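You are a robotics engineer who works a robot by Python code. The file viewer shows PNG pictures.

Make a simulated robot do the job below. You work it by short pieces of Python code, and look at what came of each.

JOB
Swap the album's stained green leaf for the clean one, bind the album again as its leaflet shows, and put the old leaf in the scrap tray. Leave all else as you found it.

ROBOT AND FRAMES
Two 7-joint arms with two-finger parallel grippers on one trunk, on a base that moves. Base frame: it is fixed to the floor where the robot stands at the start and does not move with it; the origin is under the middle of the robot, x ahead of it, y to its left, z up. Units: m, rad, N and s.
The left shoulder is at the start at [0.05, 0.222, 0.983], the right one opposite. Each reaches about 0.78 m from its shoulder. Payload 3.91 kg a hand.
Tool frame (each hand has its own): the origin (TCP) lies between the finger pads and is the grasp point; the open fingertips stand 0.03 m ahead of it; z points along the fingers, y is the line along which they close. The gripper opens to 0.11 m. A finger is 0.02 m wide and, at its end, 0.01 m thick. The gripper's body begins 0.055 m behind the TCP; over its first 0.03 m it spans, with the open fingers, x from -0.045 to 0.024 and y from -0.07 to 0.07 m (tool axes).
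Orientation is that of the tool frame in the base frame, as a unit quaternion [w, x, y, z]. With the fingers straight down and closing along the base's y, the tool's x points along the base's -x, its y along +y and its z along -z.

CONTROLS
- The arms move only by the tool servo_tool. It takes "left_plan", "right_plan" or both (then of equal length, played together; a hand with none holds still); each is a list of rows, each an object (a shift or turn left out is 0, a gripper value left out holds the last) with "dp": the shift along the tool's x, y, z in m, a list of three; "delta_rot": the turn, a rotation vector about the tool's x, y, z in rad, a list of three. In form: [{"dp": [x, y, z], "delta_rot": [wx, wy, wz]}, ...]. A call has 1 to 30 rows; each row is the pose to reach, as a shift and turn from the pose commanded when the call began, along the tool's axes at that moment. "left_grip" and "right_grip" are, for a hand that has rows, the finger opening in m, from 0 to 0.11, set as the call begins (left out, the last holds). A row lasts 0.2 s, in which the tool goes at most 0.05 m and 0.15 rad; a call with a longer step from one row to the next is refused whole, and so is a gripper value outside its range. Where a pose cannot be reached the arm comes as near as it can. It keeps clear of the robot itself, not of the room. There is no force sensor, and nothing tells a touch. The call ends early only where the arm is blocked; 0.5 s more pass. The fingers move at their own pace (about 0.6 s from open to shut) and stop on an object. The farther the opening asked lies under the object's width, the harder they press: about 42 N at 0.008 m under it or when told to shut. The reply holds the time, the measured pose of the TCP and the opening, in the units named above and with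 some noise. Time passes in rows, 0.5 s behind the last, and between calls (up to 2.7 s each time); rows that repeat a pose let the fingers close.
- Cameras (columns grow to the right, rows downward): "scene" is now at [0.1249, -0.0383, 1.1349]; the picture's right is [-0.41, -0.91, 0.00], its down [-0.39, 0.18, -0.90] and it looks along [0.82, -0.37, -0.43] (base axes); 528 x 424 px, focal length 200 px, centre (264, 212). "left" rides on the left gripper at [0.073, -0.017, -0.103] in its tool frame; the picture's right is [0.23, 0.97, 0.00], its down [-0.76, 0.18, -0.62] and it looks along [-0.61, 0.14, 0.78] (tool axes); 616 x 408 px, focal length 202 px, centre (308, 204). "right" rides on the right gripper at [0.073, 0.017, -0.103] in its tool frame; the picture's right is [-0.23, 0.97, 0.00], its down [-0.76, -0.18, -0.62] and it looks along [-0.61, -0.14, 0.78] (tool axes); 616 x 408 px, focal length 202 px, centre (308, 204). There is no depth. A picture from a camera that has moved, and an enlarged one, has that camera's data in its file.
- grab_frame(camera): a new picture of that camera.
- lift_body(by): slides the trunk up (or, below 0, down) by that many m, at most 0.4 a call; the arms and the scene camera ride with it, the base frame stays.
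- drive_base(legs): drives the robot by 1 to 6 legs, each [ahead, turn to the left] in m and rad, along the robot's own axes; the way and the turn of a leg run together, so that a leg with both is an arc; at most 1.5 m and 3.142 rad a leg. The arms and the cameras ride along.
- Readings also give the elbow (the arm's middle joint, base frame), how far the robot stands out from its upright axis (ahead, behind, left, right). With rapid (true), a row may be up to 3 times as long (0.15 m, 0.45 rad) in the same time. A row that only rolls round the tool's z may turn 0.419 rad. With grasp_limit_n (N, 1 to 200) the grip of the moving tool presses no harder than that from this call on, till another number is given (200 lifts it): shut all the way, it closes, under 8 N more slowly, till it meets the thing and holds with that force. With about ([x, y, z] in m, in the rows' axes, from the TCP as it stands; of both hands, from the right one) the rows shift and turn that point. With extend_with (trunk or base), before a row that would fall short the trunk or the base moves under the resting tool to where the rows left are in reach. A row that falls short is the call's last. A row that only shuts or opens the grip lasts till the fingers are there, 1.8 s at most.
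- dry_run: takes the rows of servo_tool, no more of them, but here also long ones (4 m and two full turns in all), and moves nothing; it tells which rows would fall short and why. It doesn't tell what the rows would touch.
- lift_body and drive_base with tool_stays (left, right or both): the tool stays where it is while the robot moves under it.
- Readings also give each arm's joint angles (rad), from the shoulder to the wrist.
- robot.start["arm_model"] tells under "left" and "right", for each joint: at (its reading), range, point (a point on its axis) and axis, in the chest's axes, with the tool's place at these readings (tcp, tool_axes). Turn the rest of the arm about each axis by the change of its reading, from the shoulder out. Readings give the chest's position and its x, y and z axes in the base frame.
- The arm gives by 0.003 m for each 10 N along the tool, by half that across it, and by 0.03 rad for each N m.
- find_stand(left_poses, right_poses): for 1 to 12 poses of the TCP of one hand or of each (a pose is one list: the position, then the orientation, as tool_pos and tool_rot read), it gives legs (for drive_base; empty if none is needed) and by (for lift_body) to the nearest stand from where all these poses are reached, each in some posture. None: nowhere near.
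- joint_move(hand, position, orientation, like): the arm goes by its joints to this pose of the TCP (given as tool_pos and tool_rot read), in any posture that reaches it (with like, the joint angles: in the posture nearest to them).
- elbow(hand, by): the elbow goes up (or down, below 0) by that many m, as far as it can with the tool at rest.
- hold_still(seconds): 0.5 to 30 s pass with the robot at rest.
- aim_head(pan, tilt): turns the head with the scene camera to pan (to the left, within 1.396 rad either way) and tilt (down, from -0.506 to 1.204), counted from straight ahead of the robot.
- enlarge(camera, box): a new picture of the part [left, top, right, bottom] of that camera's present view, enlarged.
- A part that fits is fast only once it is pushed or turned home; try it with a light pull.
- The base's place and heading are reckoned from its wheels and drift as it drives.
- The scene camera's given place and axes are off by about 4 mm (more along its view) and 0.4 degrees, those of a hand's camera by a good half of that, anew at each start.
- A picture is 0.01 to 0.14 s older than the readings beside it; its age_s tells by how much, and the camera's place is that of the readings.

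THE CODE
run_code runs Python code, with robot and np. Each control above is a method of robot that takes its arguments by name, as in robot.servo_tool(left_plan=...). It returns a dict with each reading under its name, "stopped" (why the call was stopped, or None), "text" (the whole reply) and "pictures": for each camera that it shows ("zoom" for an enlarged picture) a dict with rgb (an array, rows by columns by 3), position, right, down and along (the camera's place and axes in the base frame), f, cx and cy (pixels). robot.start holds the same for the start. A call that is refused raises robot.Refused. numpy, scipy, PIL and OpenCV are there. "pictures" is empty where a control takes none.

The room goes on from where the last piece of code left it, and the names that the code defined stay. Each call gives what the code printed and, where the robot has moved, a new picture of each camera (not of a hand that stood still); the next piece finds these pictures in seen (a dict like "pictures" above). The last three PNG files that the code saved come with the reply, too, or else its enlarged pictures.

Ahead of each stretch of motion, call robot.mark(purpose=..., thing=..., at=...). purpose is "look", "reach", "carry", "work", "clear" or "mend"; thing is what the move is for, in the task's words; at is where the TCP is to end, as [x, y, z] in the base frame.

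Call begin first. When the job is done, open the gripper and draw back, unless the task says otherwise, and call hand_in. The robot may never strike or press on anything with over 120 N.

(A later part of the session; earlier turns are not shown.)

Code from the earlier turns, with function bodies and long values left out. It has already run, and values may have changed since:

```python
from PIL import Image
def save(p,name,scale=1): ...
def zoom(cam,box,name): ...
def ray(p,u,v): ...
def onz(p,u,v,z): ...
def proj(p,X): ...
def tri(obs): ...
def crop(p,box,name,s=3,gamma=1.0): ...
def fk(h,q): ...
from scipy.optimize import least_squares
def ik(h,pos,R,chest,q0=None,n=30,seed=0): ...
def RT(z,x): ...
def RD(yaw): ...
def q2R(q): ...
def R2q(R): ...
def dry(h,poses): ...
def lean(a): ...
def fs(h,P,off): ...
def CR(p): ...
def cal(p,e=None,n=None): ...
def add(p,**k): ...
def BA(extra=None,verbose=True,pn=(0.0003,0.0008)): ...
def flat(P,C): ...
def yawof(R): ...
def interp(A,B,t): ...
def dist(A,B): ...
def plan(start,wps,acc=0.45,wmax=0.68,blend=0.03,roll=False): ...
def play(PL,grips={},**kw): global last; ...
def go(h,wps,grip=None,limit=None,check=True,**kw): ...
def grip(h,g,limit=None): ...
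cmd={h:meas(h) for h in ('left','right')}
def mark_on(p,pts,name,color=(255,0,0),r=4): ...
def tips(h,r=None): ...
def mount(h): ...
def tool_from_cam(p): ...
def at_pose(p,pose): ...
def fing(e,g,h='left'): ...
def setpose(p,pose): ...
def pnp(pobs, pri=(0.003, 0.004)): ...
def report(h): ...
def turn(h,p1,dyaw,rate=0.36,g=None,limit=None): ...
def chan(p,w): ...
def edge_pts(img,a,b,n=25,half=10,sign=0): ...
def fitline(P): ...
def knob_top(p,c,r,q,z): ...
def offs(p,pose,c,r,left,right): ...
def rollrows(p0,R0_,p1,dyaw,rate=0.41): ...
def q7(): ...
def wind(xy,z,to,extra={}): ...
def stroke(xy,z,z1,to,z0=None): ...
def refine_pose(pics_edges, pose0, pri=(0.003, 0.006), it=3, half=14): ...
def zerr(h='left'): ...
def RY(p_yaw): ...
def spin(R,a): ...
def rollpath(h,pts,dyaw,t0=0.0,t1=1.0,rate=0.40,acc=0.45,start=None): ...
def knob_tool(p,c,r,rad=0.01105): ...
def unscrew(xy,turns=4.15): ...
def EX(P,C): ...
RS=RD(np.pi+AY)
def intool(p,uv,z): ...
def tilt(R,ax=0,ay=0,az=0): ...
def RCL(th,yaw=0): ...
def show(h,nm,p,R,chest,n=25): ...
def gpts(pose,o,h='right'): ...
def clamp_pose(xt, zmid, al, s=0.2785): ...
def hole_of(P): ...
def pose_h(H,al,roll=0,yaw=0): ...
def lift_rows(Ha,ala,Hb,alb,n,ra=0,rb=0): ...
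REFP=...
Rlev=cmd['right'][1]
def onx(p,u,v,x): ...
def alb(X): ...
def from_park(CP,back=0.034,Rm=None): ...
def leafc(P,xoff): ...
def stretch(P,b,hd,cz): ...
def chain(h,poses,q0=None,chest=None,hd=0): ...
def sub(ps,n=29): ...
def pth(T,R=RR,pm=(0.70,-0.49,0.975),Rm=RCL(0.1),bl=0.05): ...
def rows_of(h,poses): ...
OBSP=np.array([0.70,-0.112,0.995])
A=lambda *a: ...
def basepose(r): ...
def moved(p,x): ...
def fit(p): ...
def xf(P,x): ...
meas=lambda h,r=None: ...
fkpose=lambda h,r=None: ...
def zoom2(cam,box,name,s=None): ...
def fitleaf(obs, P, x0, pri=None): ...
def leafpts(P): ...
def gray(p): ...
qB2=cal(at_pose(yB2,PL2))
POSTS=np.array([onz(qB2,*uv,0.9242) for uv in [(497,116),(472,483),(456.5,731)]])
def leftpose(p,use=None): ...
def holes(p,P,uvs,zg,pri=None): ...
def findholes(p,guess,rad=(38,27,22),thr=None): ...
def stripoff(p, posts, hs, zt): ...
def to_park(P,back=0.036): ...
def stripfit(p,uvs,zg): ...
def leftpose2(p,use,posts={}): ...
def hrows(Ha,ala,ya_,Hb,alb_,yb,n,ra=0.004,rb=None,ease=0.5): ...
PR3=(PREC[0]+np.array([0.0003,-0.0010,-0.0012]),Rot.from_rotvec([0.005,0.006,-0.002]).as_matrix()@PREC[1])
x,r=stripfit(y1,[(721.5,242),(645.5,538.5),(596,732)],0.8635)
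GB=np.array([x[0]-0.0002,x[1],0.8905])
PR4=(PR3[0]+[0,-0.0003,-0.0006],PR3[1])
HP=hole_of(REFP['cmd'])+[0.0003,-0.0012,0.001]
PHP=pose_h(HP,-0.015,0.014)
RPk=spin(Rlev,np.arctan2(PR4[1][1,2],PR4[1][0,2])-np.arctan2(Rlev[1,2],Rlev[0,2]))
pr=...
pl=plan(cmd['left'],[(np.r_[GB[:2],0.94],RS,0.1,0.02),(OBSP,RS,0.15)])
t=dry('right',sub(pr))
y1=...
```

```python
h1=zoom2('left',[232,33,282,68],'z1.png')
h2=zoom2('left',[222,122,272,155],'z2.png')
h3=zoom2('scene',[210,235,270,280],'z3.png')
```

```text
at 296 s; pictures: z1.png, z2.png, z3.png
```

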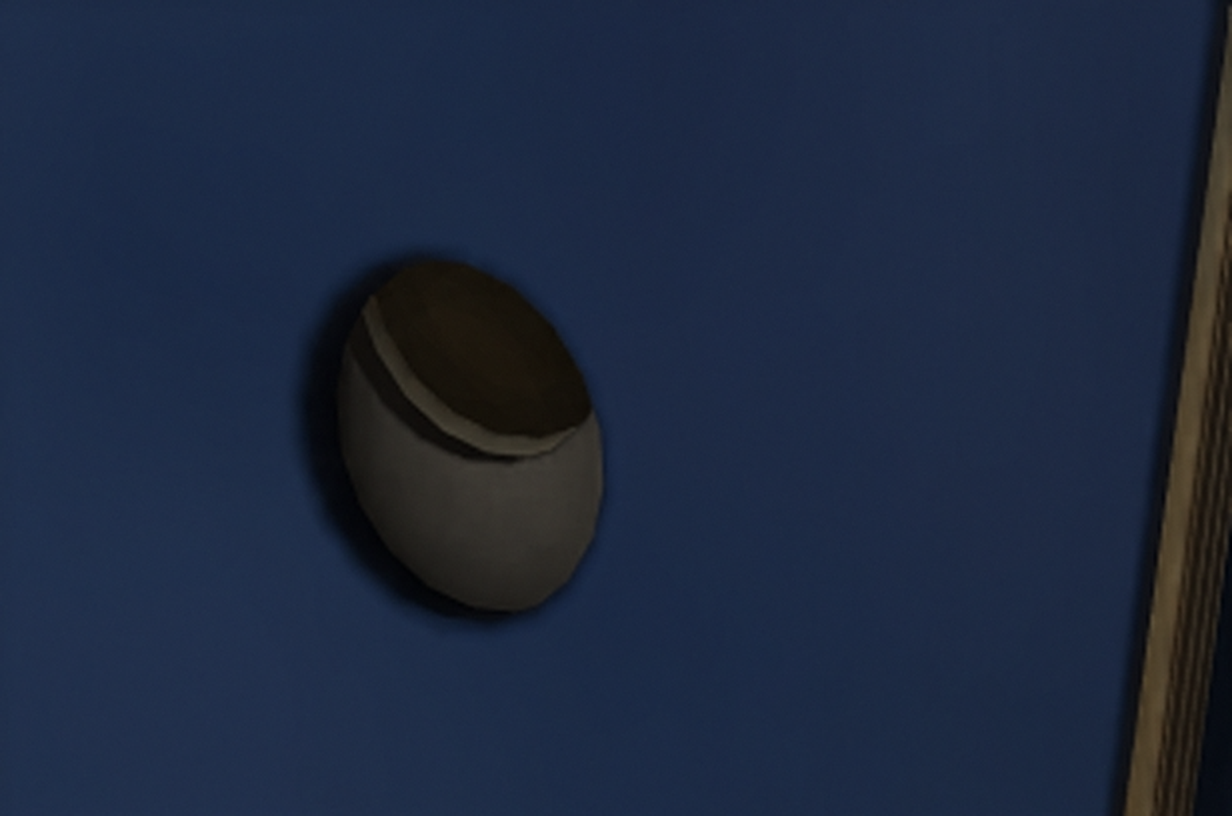

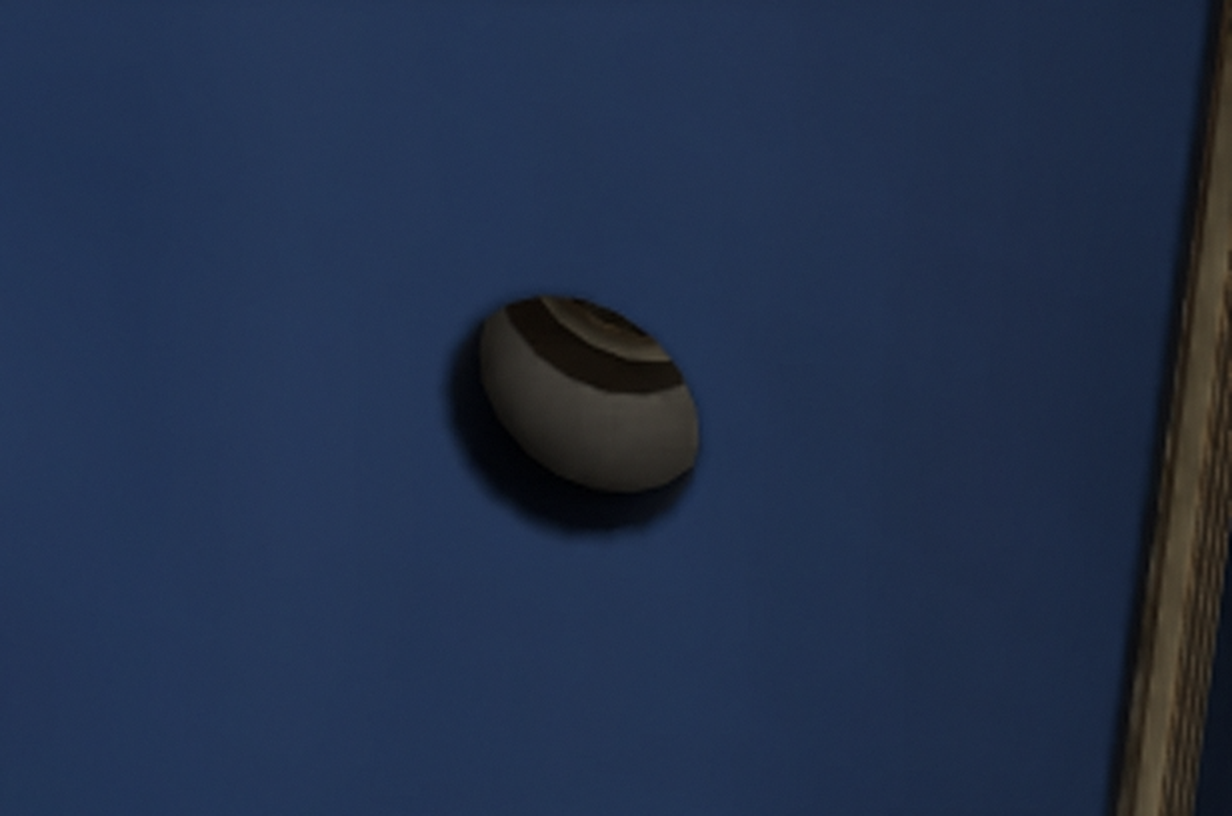

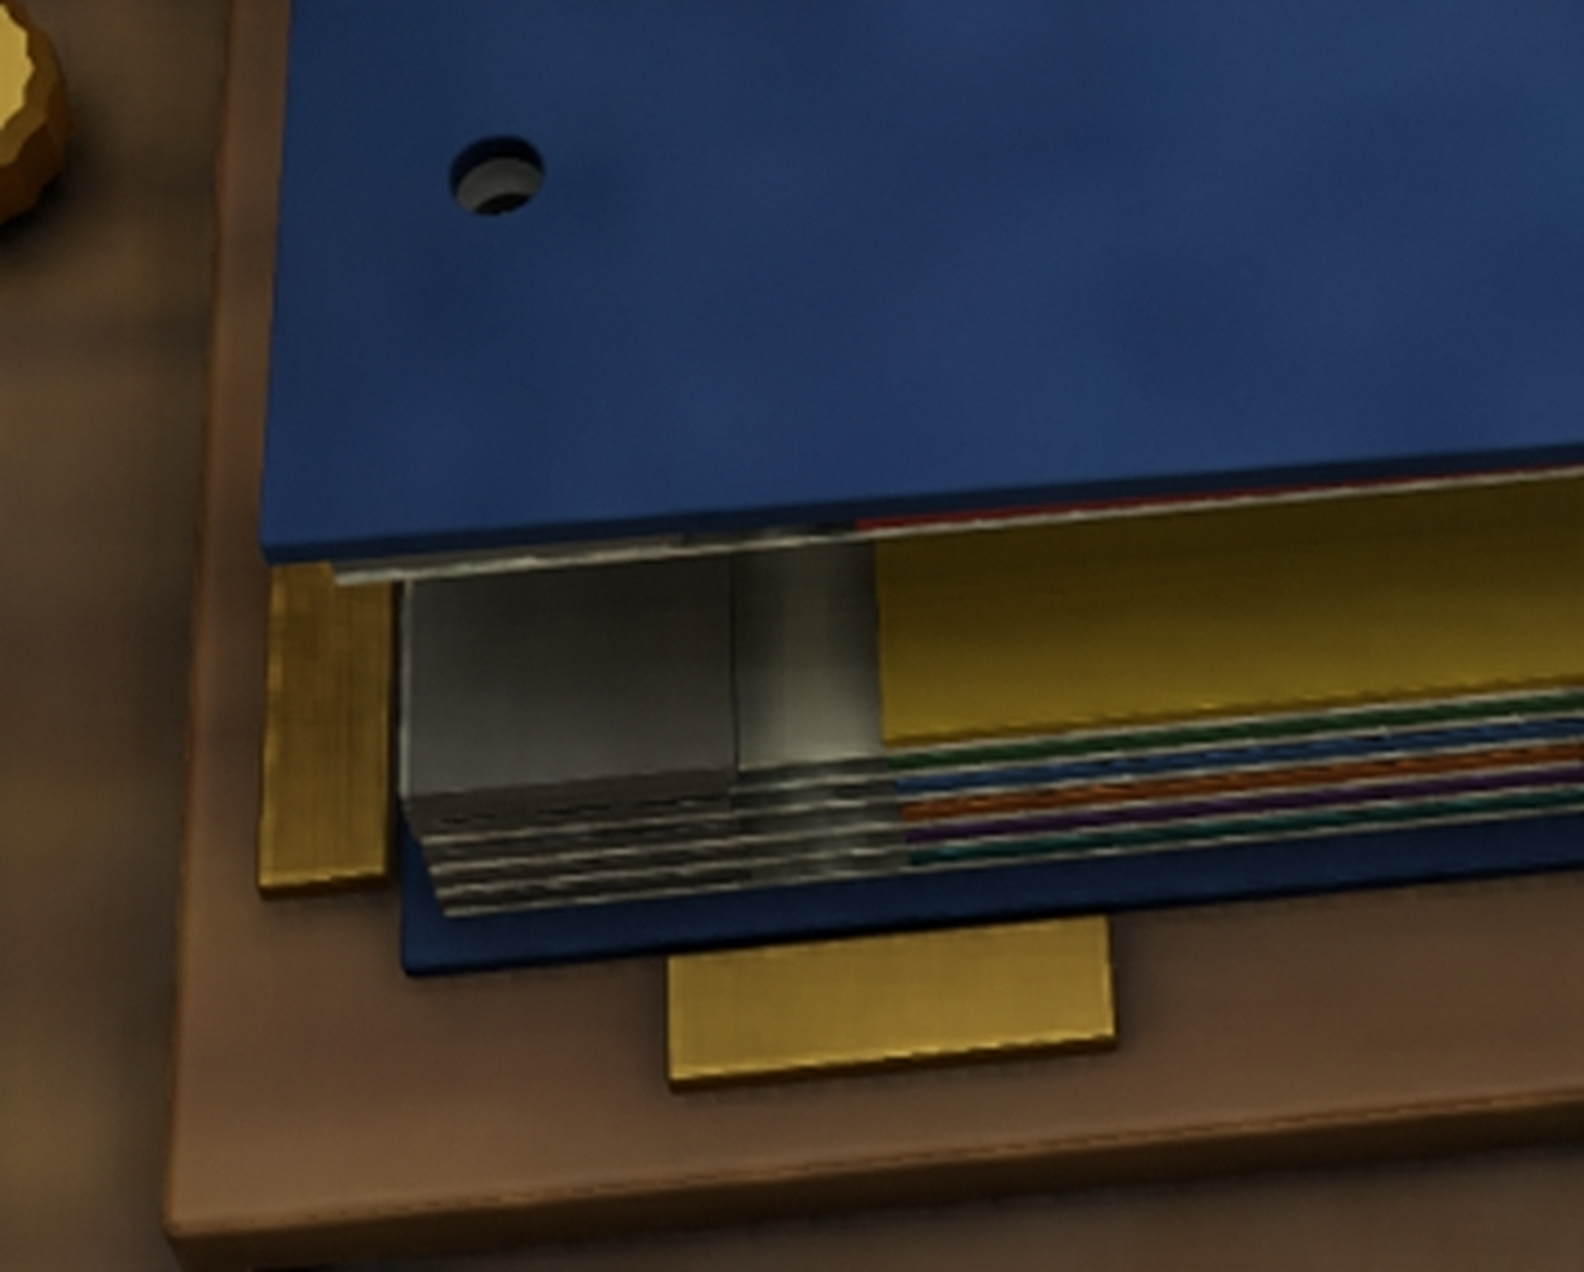

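```python
h4=zoom2('right',[290,75,340,110],'z1.png')
h5=zoom2('right',[285,135,345,180],'z2.png')
Image.fromarray(REFP['right']['rgb']).save('z3.png')
```

```text
at 296 s; pictures: z1.png, z2.png, z3.png
```

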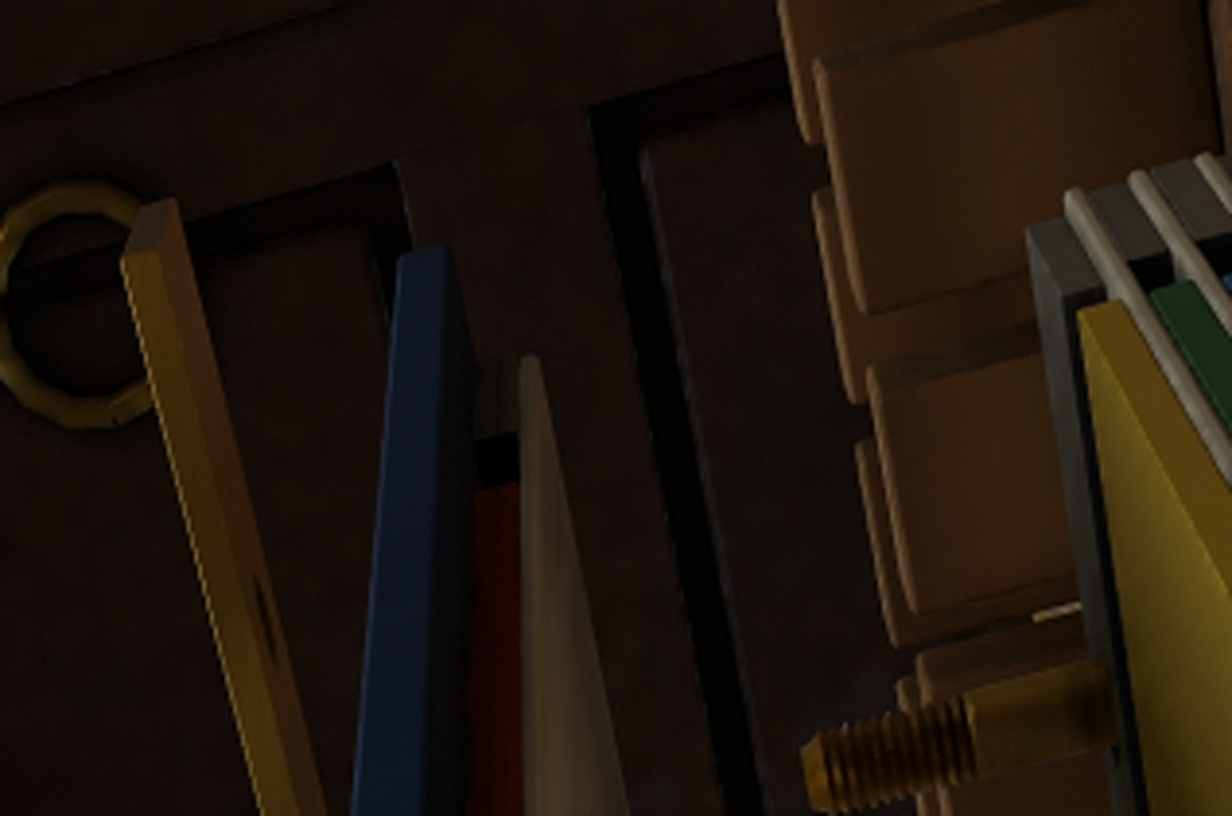

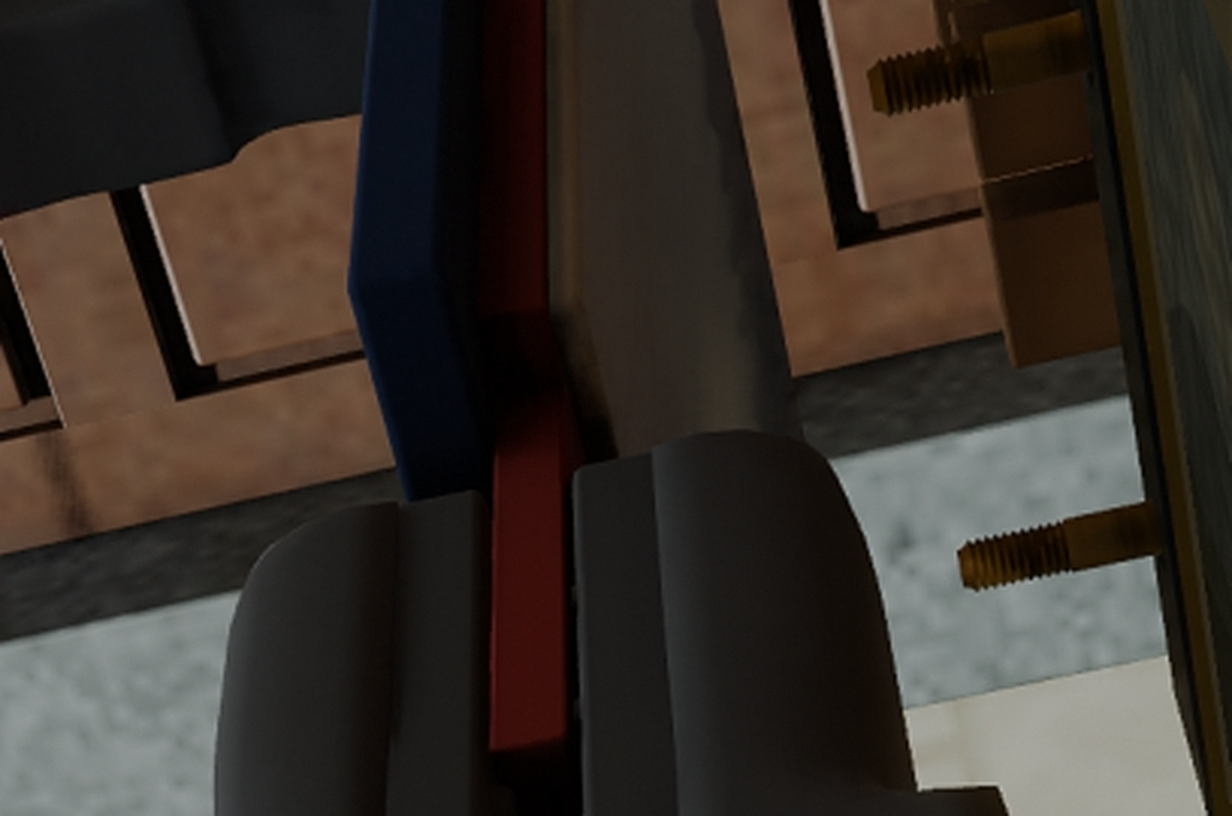

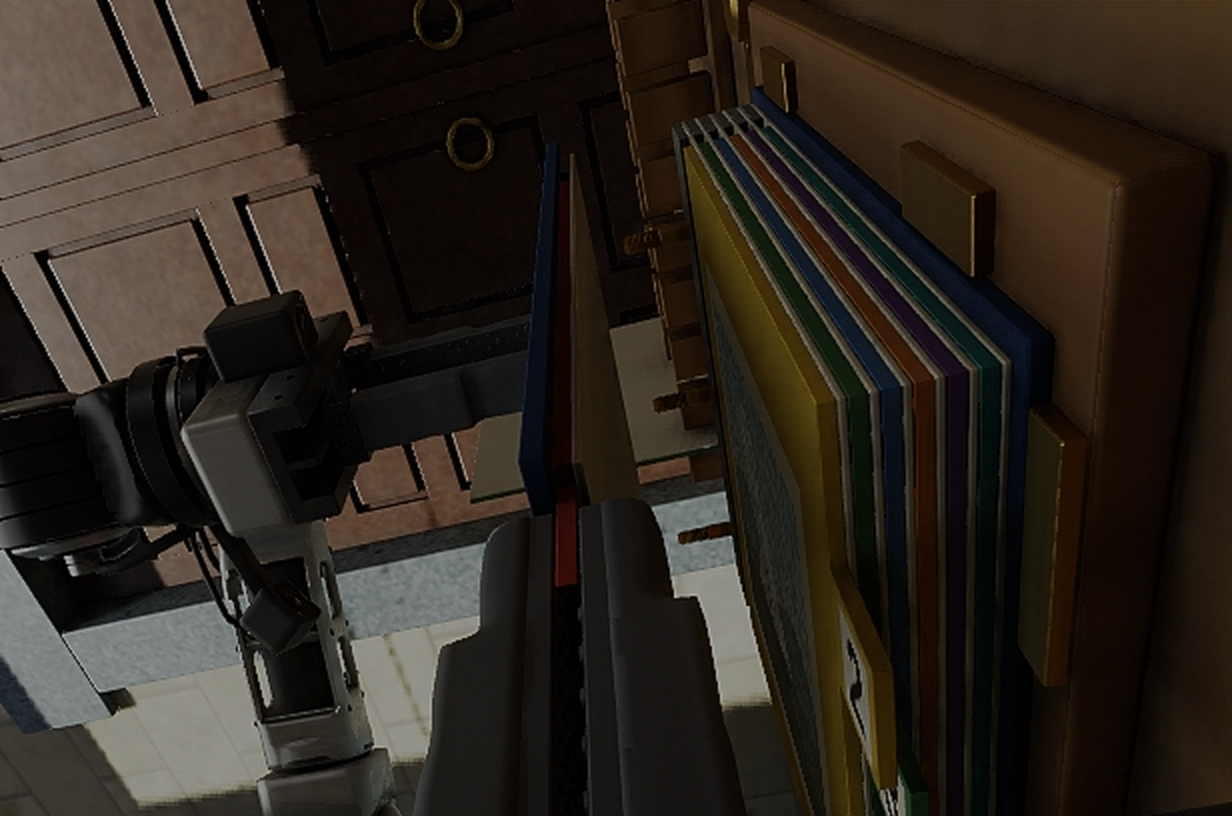

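```python
MK2=[((685,249),0.8745),((634,235),0.8745),((623,599),0.874),((578,594),0.874),((1192,752),0.908)]
MK2X=[onz(qB2,*uv,z) for uv,z in MK2]
def leftpose3(p,uvs,posts={}):
    q=dict(p); q['sig']=0.7
    P,x,r=pnp([(q,MK2X[i],A(*uv)) for i,uv in uvs.items()]+[(q,POSTS[i],A(*uv)) for i,uv in posts.items()],pri=(0.0015,0.003))
    return P,np.round(x*1000,1),r
PL,x,r=leftpose3(y1,{0:(682,244),1:(629,231),2:(618.5,595.5),3:(575,591)}); print(x,r)
res=holes(y1,PL,[(457,144),(435,541),(421,795.5)],0.024); print('cover',res)
zt=0.9242+res[0][2]/1000
def circ(p,uvs,z,r0=0.00385):
    q=cal(at_pose(p,PL)); X=np.array([onz(q,*uv,z)[:2] for uv in uvs])
    s=least_squares(lambda c:np.linalg.norm(X-c,axis=1)-r0,X.mean(0)+[-0.002,0.001],x_scale=0.001); return s.x,np.round(np.abs(s.fun).max()*1000,2)
for nm,p,uvs,dz,i in [('cover bottom 1',h1,[(345,350),(338,405),(355,495),(400,570),(460,605),(510,611),(555,595)],0.004,0),('spacer top 1',h1,[(347,350),(385,405),(430,443),(480,461),(520,460),(560,443),(590,415)],0.004,0),('card bottom 1',h1,[(375,297),(395,350),(435,398),(490,430),(540,437),(580,425)],0.0084,0),('card top 1',h1,[(375,297),(395,350),(435,398),(490,430),(540,437),(580,425)],0.007,0),
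  ('cover bottom 2',h2,[(480,345),(495,410),(545,465),(610,491),(660,488),(693,465)],0.004,1),('spacer top 2',h2,[(507,310),(535,355),(580,385),(635,395),(683,386)],0.004,1),('spacer bottom 2',h2,[(541,297),(570,330),(615,355),(670,361)],0.007,1)]:
    c,e=circ(p,uvs,zt-dz); print(nm,np.round((c-POSTS[i][:2])*1000,2),e)
sP=zoom2('scene',[200,170,360,290],'z3.png')
```

```text
[-1.1  1.3  0.5  0.7  0.1  0.4] 1.0052525920880855
cover (array([  3.9 ,  -0.86,  22.28, -12.69, -11.5 ]), array([-0. ,  0.1,  0.1, -0.3, -0. ,  0.2]))
cover bottom 1 [ 4.17 -0.55] 0.11
spacer top 1 [ 0.85 -0.87] 0.04
card bottom 1 [ 0.43 -0.93] 0.05
card top 1 [ 0.32 -0.63] 0.06
cover bottom 2 [ 4.41 -0.83] 0.06
spacer top 2 [ 1.08 -0.51] 0.07
spacer bottom 2 [ 1.05 -0.49] 0.02
at 296 s; pictures: z3.png
```

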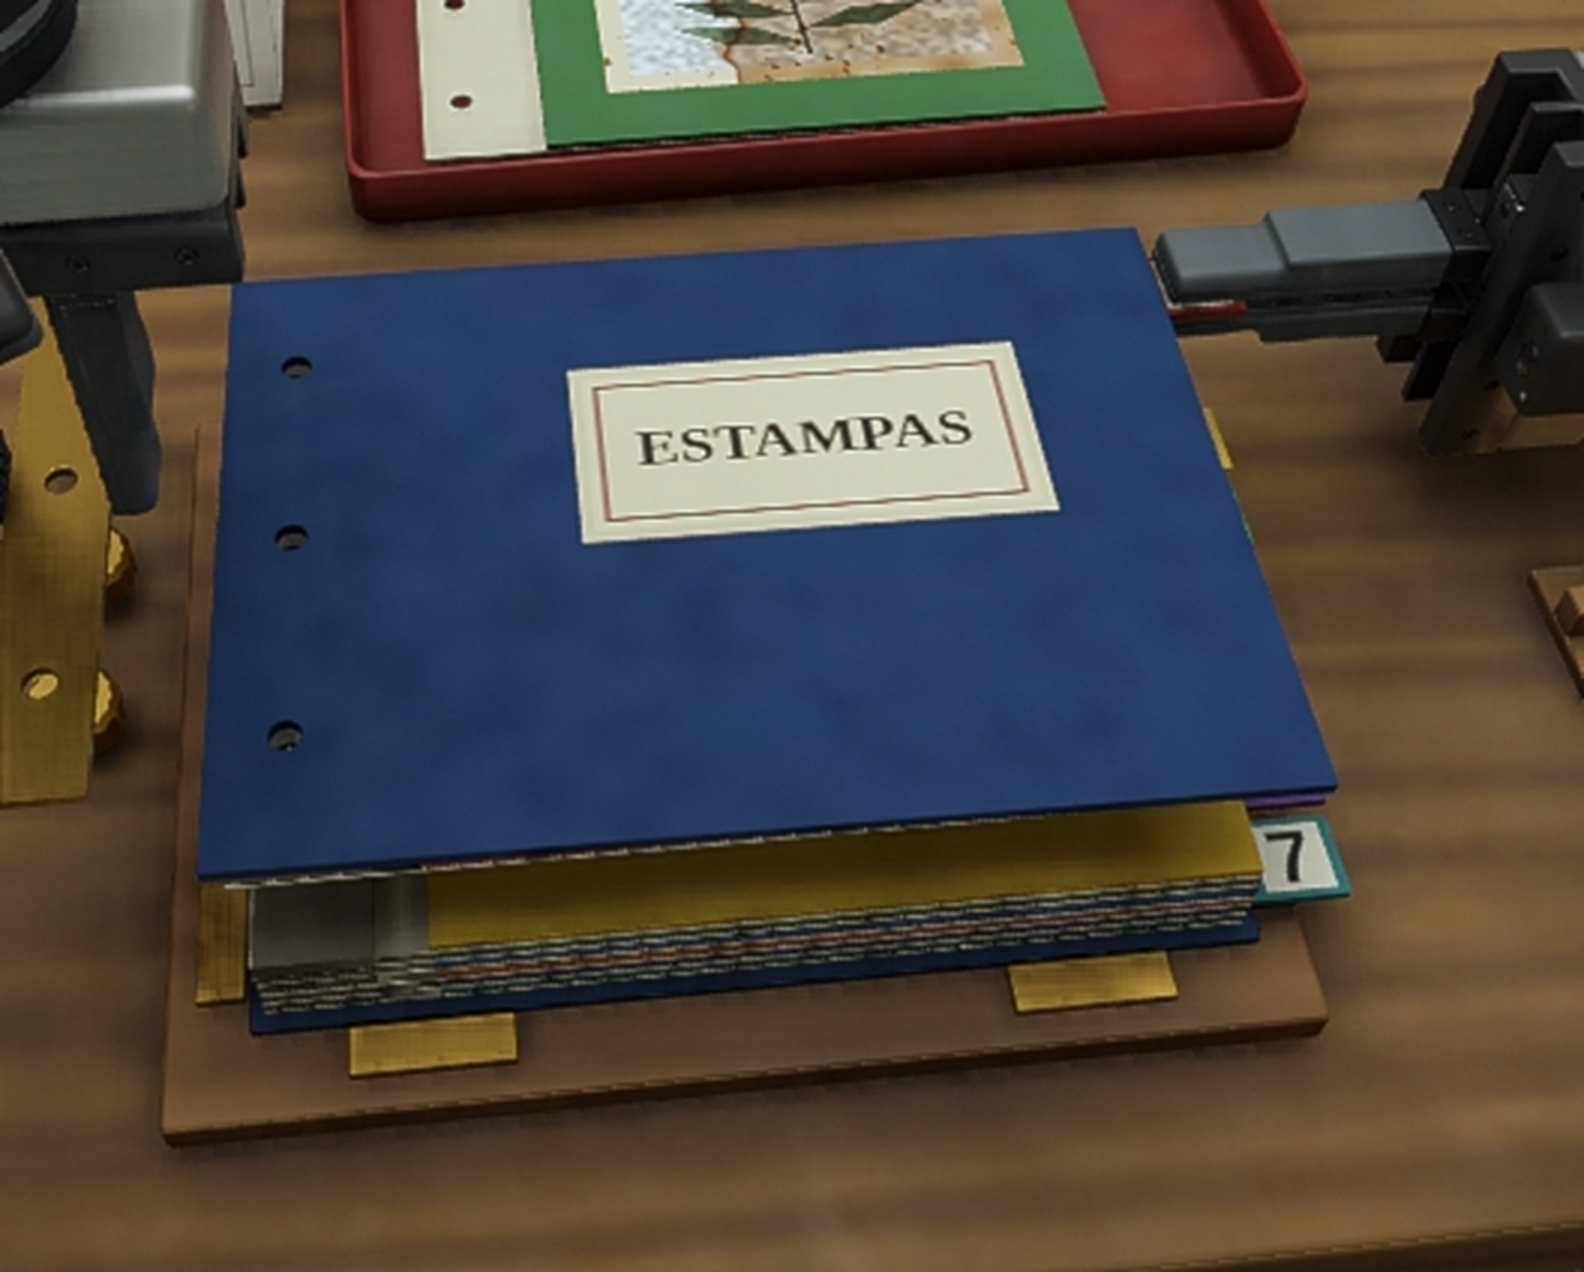

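```python
q=cal(sP); print([np.round(onz(q,*uv,z),4) for uv,z in [((232,285),0.9455),((197,876),0.9475),((1137,228),0.9462),((1338,786),0.948),((297,367),0.9459),((286,736),0.947)]])
RSq=spin(RS,-0.25); HQ=np.array([0.8015,-0.1340,0.983])
robot.mark(purpose='mend',thing='cover (back into register)',at=[0.793,-0.134,0.9685])
go('left',[(HQ+[-0.01,0.004,0.012],RSq,0.15,0.01),(HQ,RSq,0.06)])
y1=zoom2('left',[190,10,400,215],'z1.png')
s1=zoom2('scene',[190,160,270,230],'z3.png')
```

```text
[array([ 0.7806, -0.1457,  0.9455]), array([ 0.6034, -0.1401,  0.9475]), array([ 0.7723, -0.3937,  0.9462]), array([ 0.5952, -0.3875,  0.948 ]), array([ 0.7483, -0.1628,  0.9459]), array([ 0.6361, -0.1591,  0.947 ])]
left t 297.3 cmd [ 0.8015 -0.134   0.983 ] err [ 0.1 -0.9 -1.7] fk err [-1.4 -1.1 -0.9] mrad [-1.2  6.2 -0.2] [0.1 5.  0.1] open 0.0233 
    q [1.494, 0.255, -1.625, 1.168, -1.607, 1.477, -2.494] elbow [0.6087, 0.0825, 1.1997] chest z 1.2244
at 297 s; pictures: scene, left, z1.png, z3.png
```

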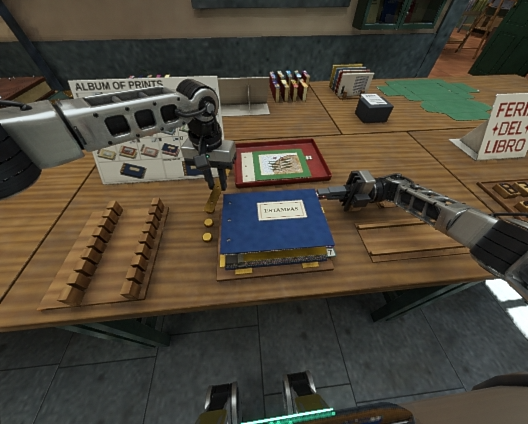

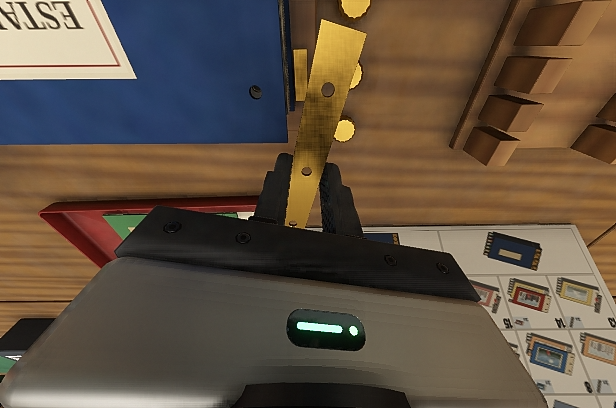

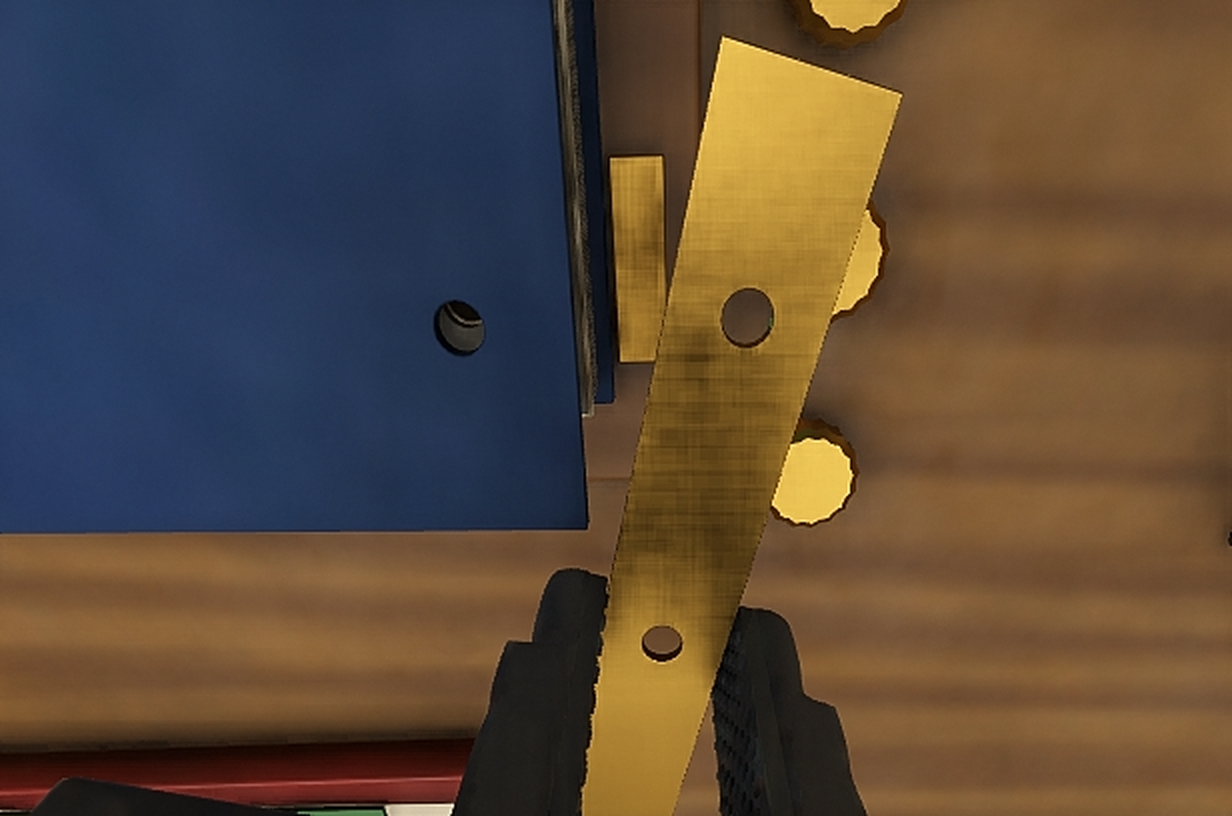

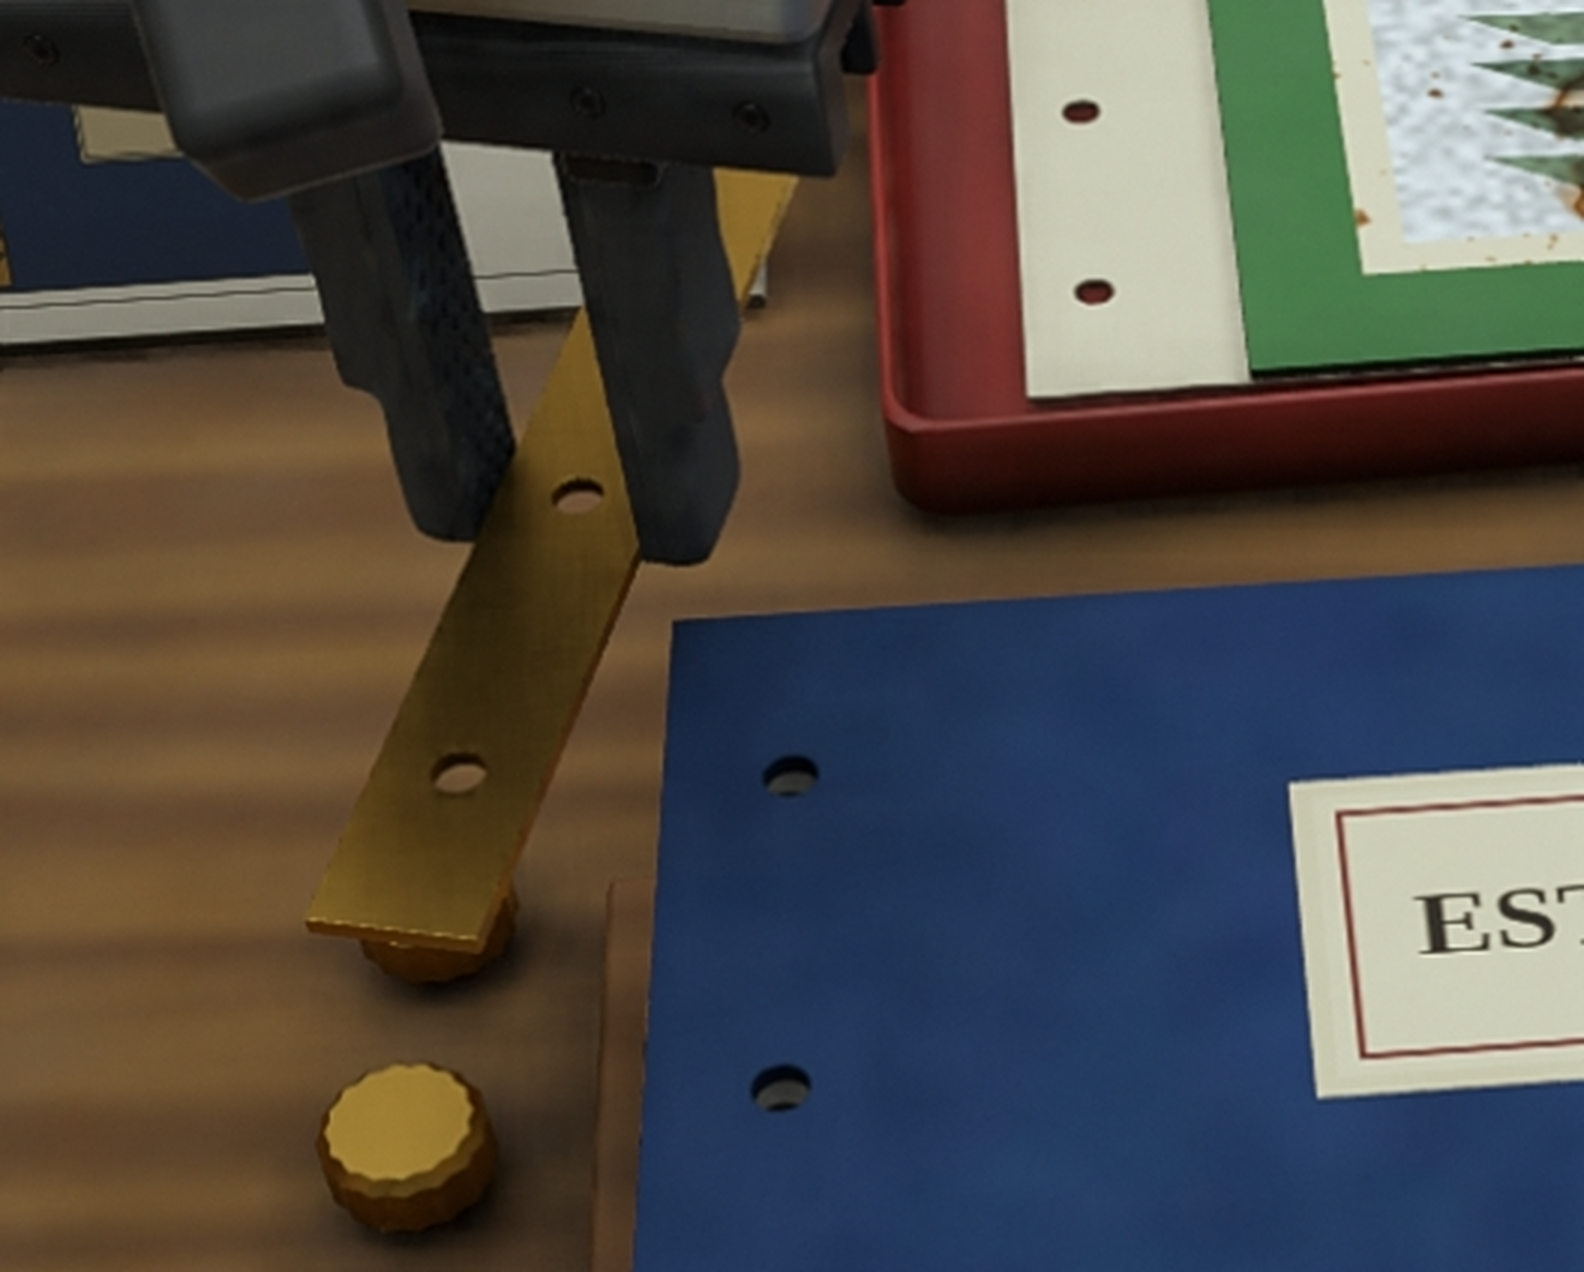

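```python
q=cal(y1)
for z in (0.9455,0.947): print('corner',np.round(onz(q,588,528,z),4),'edge',np.round(onz(q,300,530.5,z),4),'hole',np.round(onz(q,459.5,327.5,z),4))
for uv,dz in [((607,577),0.0295),((575,569),0.0285),((548,582),0.027),((537,610),0.02),((532,641),0.012)]: print(uv,np.round(onz(q,*uv,0.983-dz),4))
print('strip edge',[np.round(onz(q,*uv,0.983-0.027)[:2],4).tolist() for uv in [(610,580),(625,505),(722,38)]])
```

```text
corner [ 0.7824 -0.1471  0.9455] edge [ 0.7808 -0.2003  0.9455] hole [ 0.7488 -0.1641  0.9455]
corner [ 0.7818 -0.1469  0.947 ] edge [ 0.7802 -0.1996  0.947 ] hole [ 0.7486 -0.1638  0.947 ]
(607, 577) [ 0.7886 -0.1436  0.9535]
(575, 569) [ 0.7863 -0.1491  0.9545]
(548, 582) [ 0.7879 -0.154   0.956 ]
(537, 610) [ 0.7898 -0.1554  0.963 ]
(532, 641) [ 0.7914 -0.1554  0.971 ]
strip edge [[0.788, -0.1429], [0.7746, -0.1392], [0.717, -0.123]]
at 297 s; pictures: none, as the robot has not moved
```

```python
Q1=HQ+[0,-0.0015,-0.0135]; Q2=Q1+[-0.0072,0.0002,0]
go('left',[(Q1,RSq,0.03,0.001),(Q2,RSq,0.012)])
y1=zoom2('left',[190,10,400,215],'z1.png')
h1=zoom2('left',[228,85,278,120],'z2.png')
```

```text
left t 299.0 cmd [ 0.7943 -0.1353  0.9695] err [-0.3 -0.8  0. ] fk err [-1.4 -2.   1.1] mrad [ 0.3  2.  -0.2] [-0.2  3.2  1.8] open 0.0233 
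    q [1.475, 0.264, -1.635, 1.203, -1.623, 1.456, -2.464] elbow [0.6103, 0.0838, 1.1928] chest z 1.2244
at 299 s; pictures: scene, left, z1.png, z2.png
```

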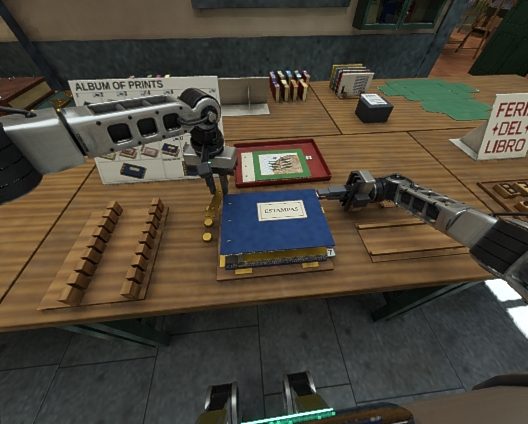

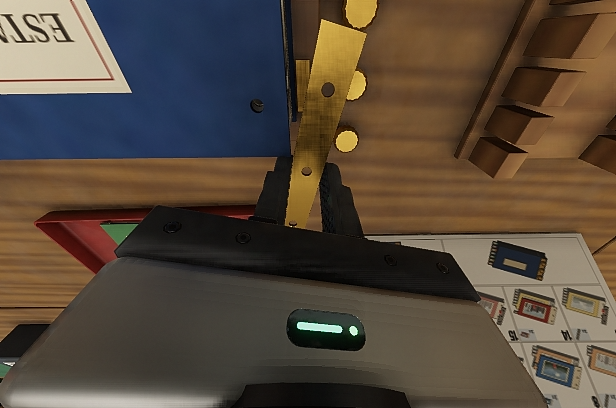

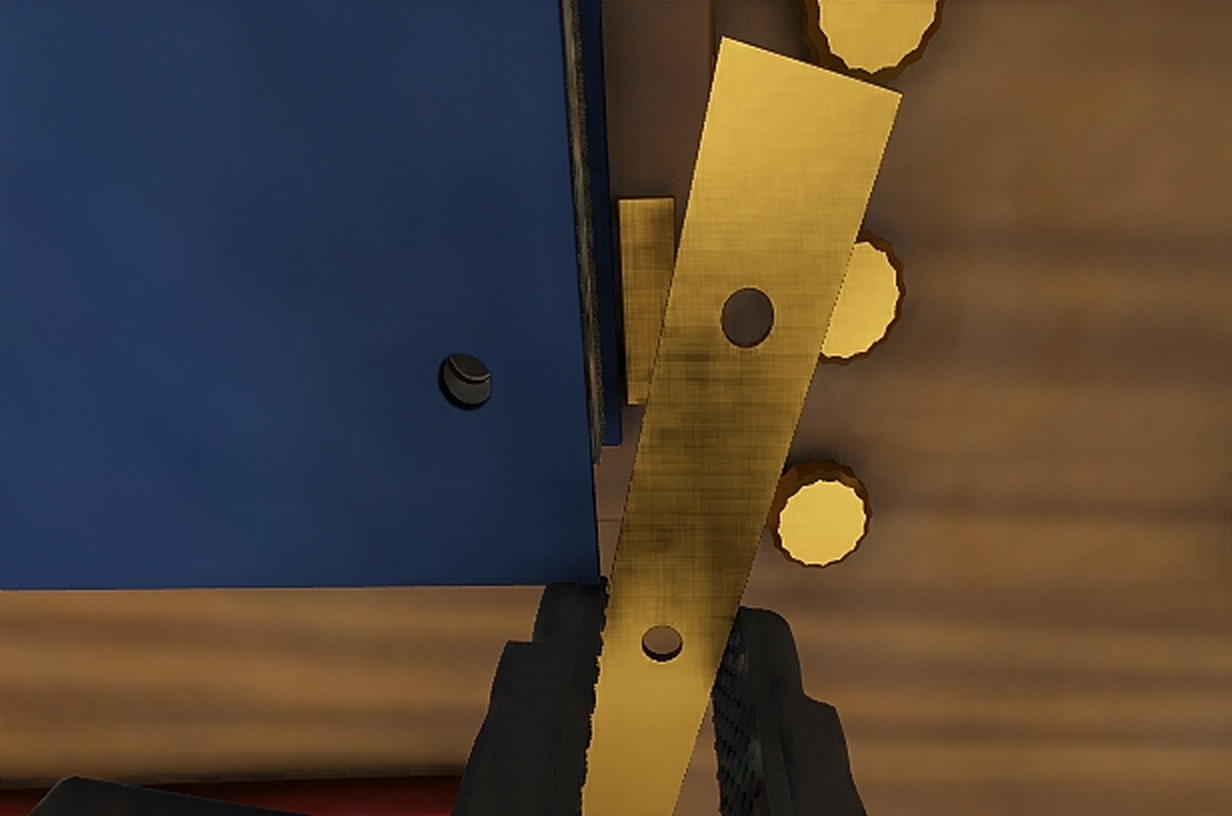

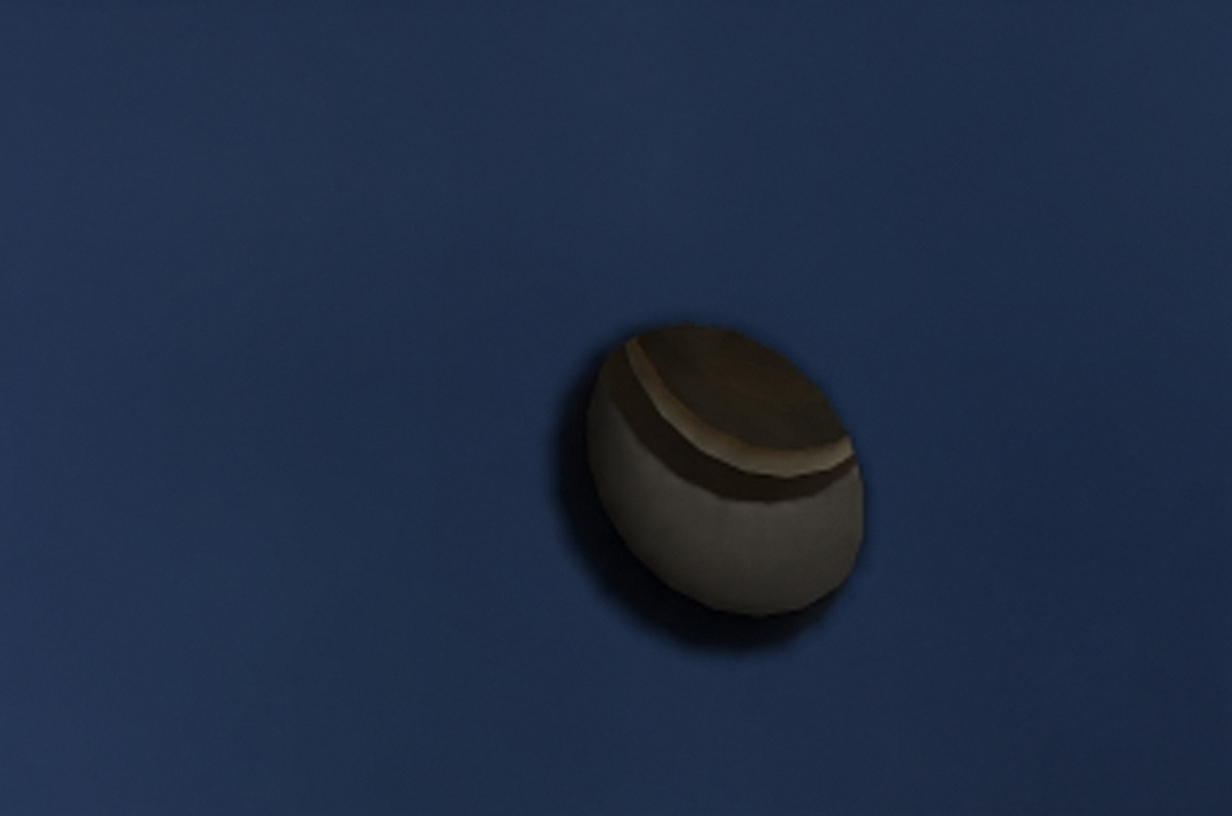

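```python
def circ2(p,uvs,z,r0=0.00385):
    q=cal(p); X=np.array([onz(q,*uv,z)[:2] for uv in uvs])
    s=least_squares(lambda c:np.linalg.norm(X-c,axis=1)-r0,X.mean(0)+[-0.002,0.001],x_scale=0.001); return s.x
cc=circ2(h1,[(590,405),(600,480),(650,565),(710,605),(765,615),(820,598),(855,555)],0.9415)
cs=circ2(h1,[(607,372),(630,425),(680,475),(740,500),(780,503),(830,487),(858,465)],0.9415)
ck=circ2(h1,[(637,337),(660,385),(705,428),(760,450),(805,450),(848,434)],0.9371)
print(cc,cs,ck,'cover-spacer',np.round((cc-cs)*1000,2),'spacer-card',np.round((cs-ck)*1000,2))
d=(cc-cs)[0]+0.0001
Q3=Q2+[-d,0,0]
go('left',[(Q3,RSq,0.008)])
y1=zoom2('left',[190,10,400,215],'z1.png')
h1=zoom2('left',[228,85,278,120],'z2.png')
```

```text
[ 0.7468 -0.163 ] [ 0.7441 -0.1622] [ 0.7438 -0.1625] cover-spacer [ 2.66 -0.77] spacer-card [0.29 0.24]
left t 299.6 cmd [ 0.7915 -0.1353  0.9695] err [-1.2 -1.5 -0.7] fk err [-2.4 -1.9  0.7] mrad [ 0.3  2.  -0.2] [ 1.1  3.4 -0.5] open 0.0233 
    q [1.475, 0.272, -1.637, 1.225, -1.625, 1.456, -2.452] elbow [0.6094, 0.0884, 1.1929] chest z 1.2244
at 300 s; pictures: scene, left, z1.png, z2.png
```

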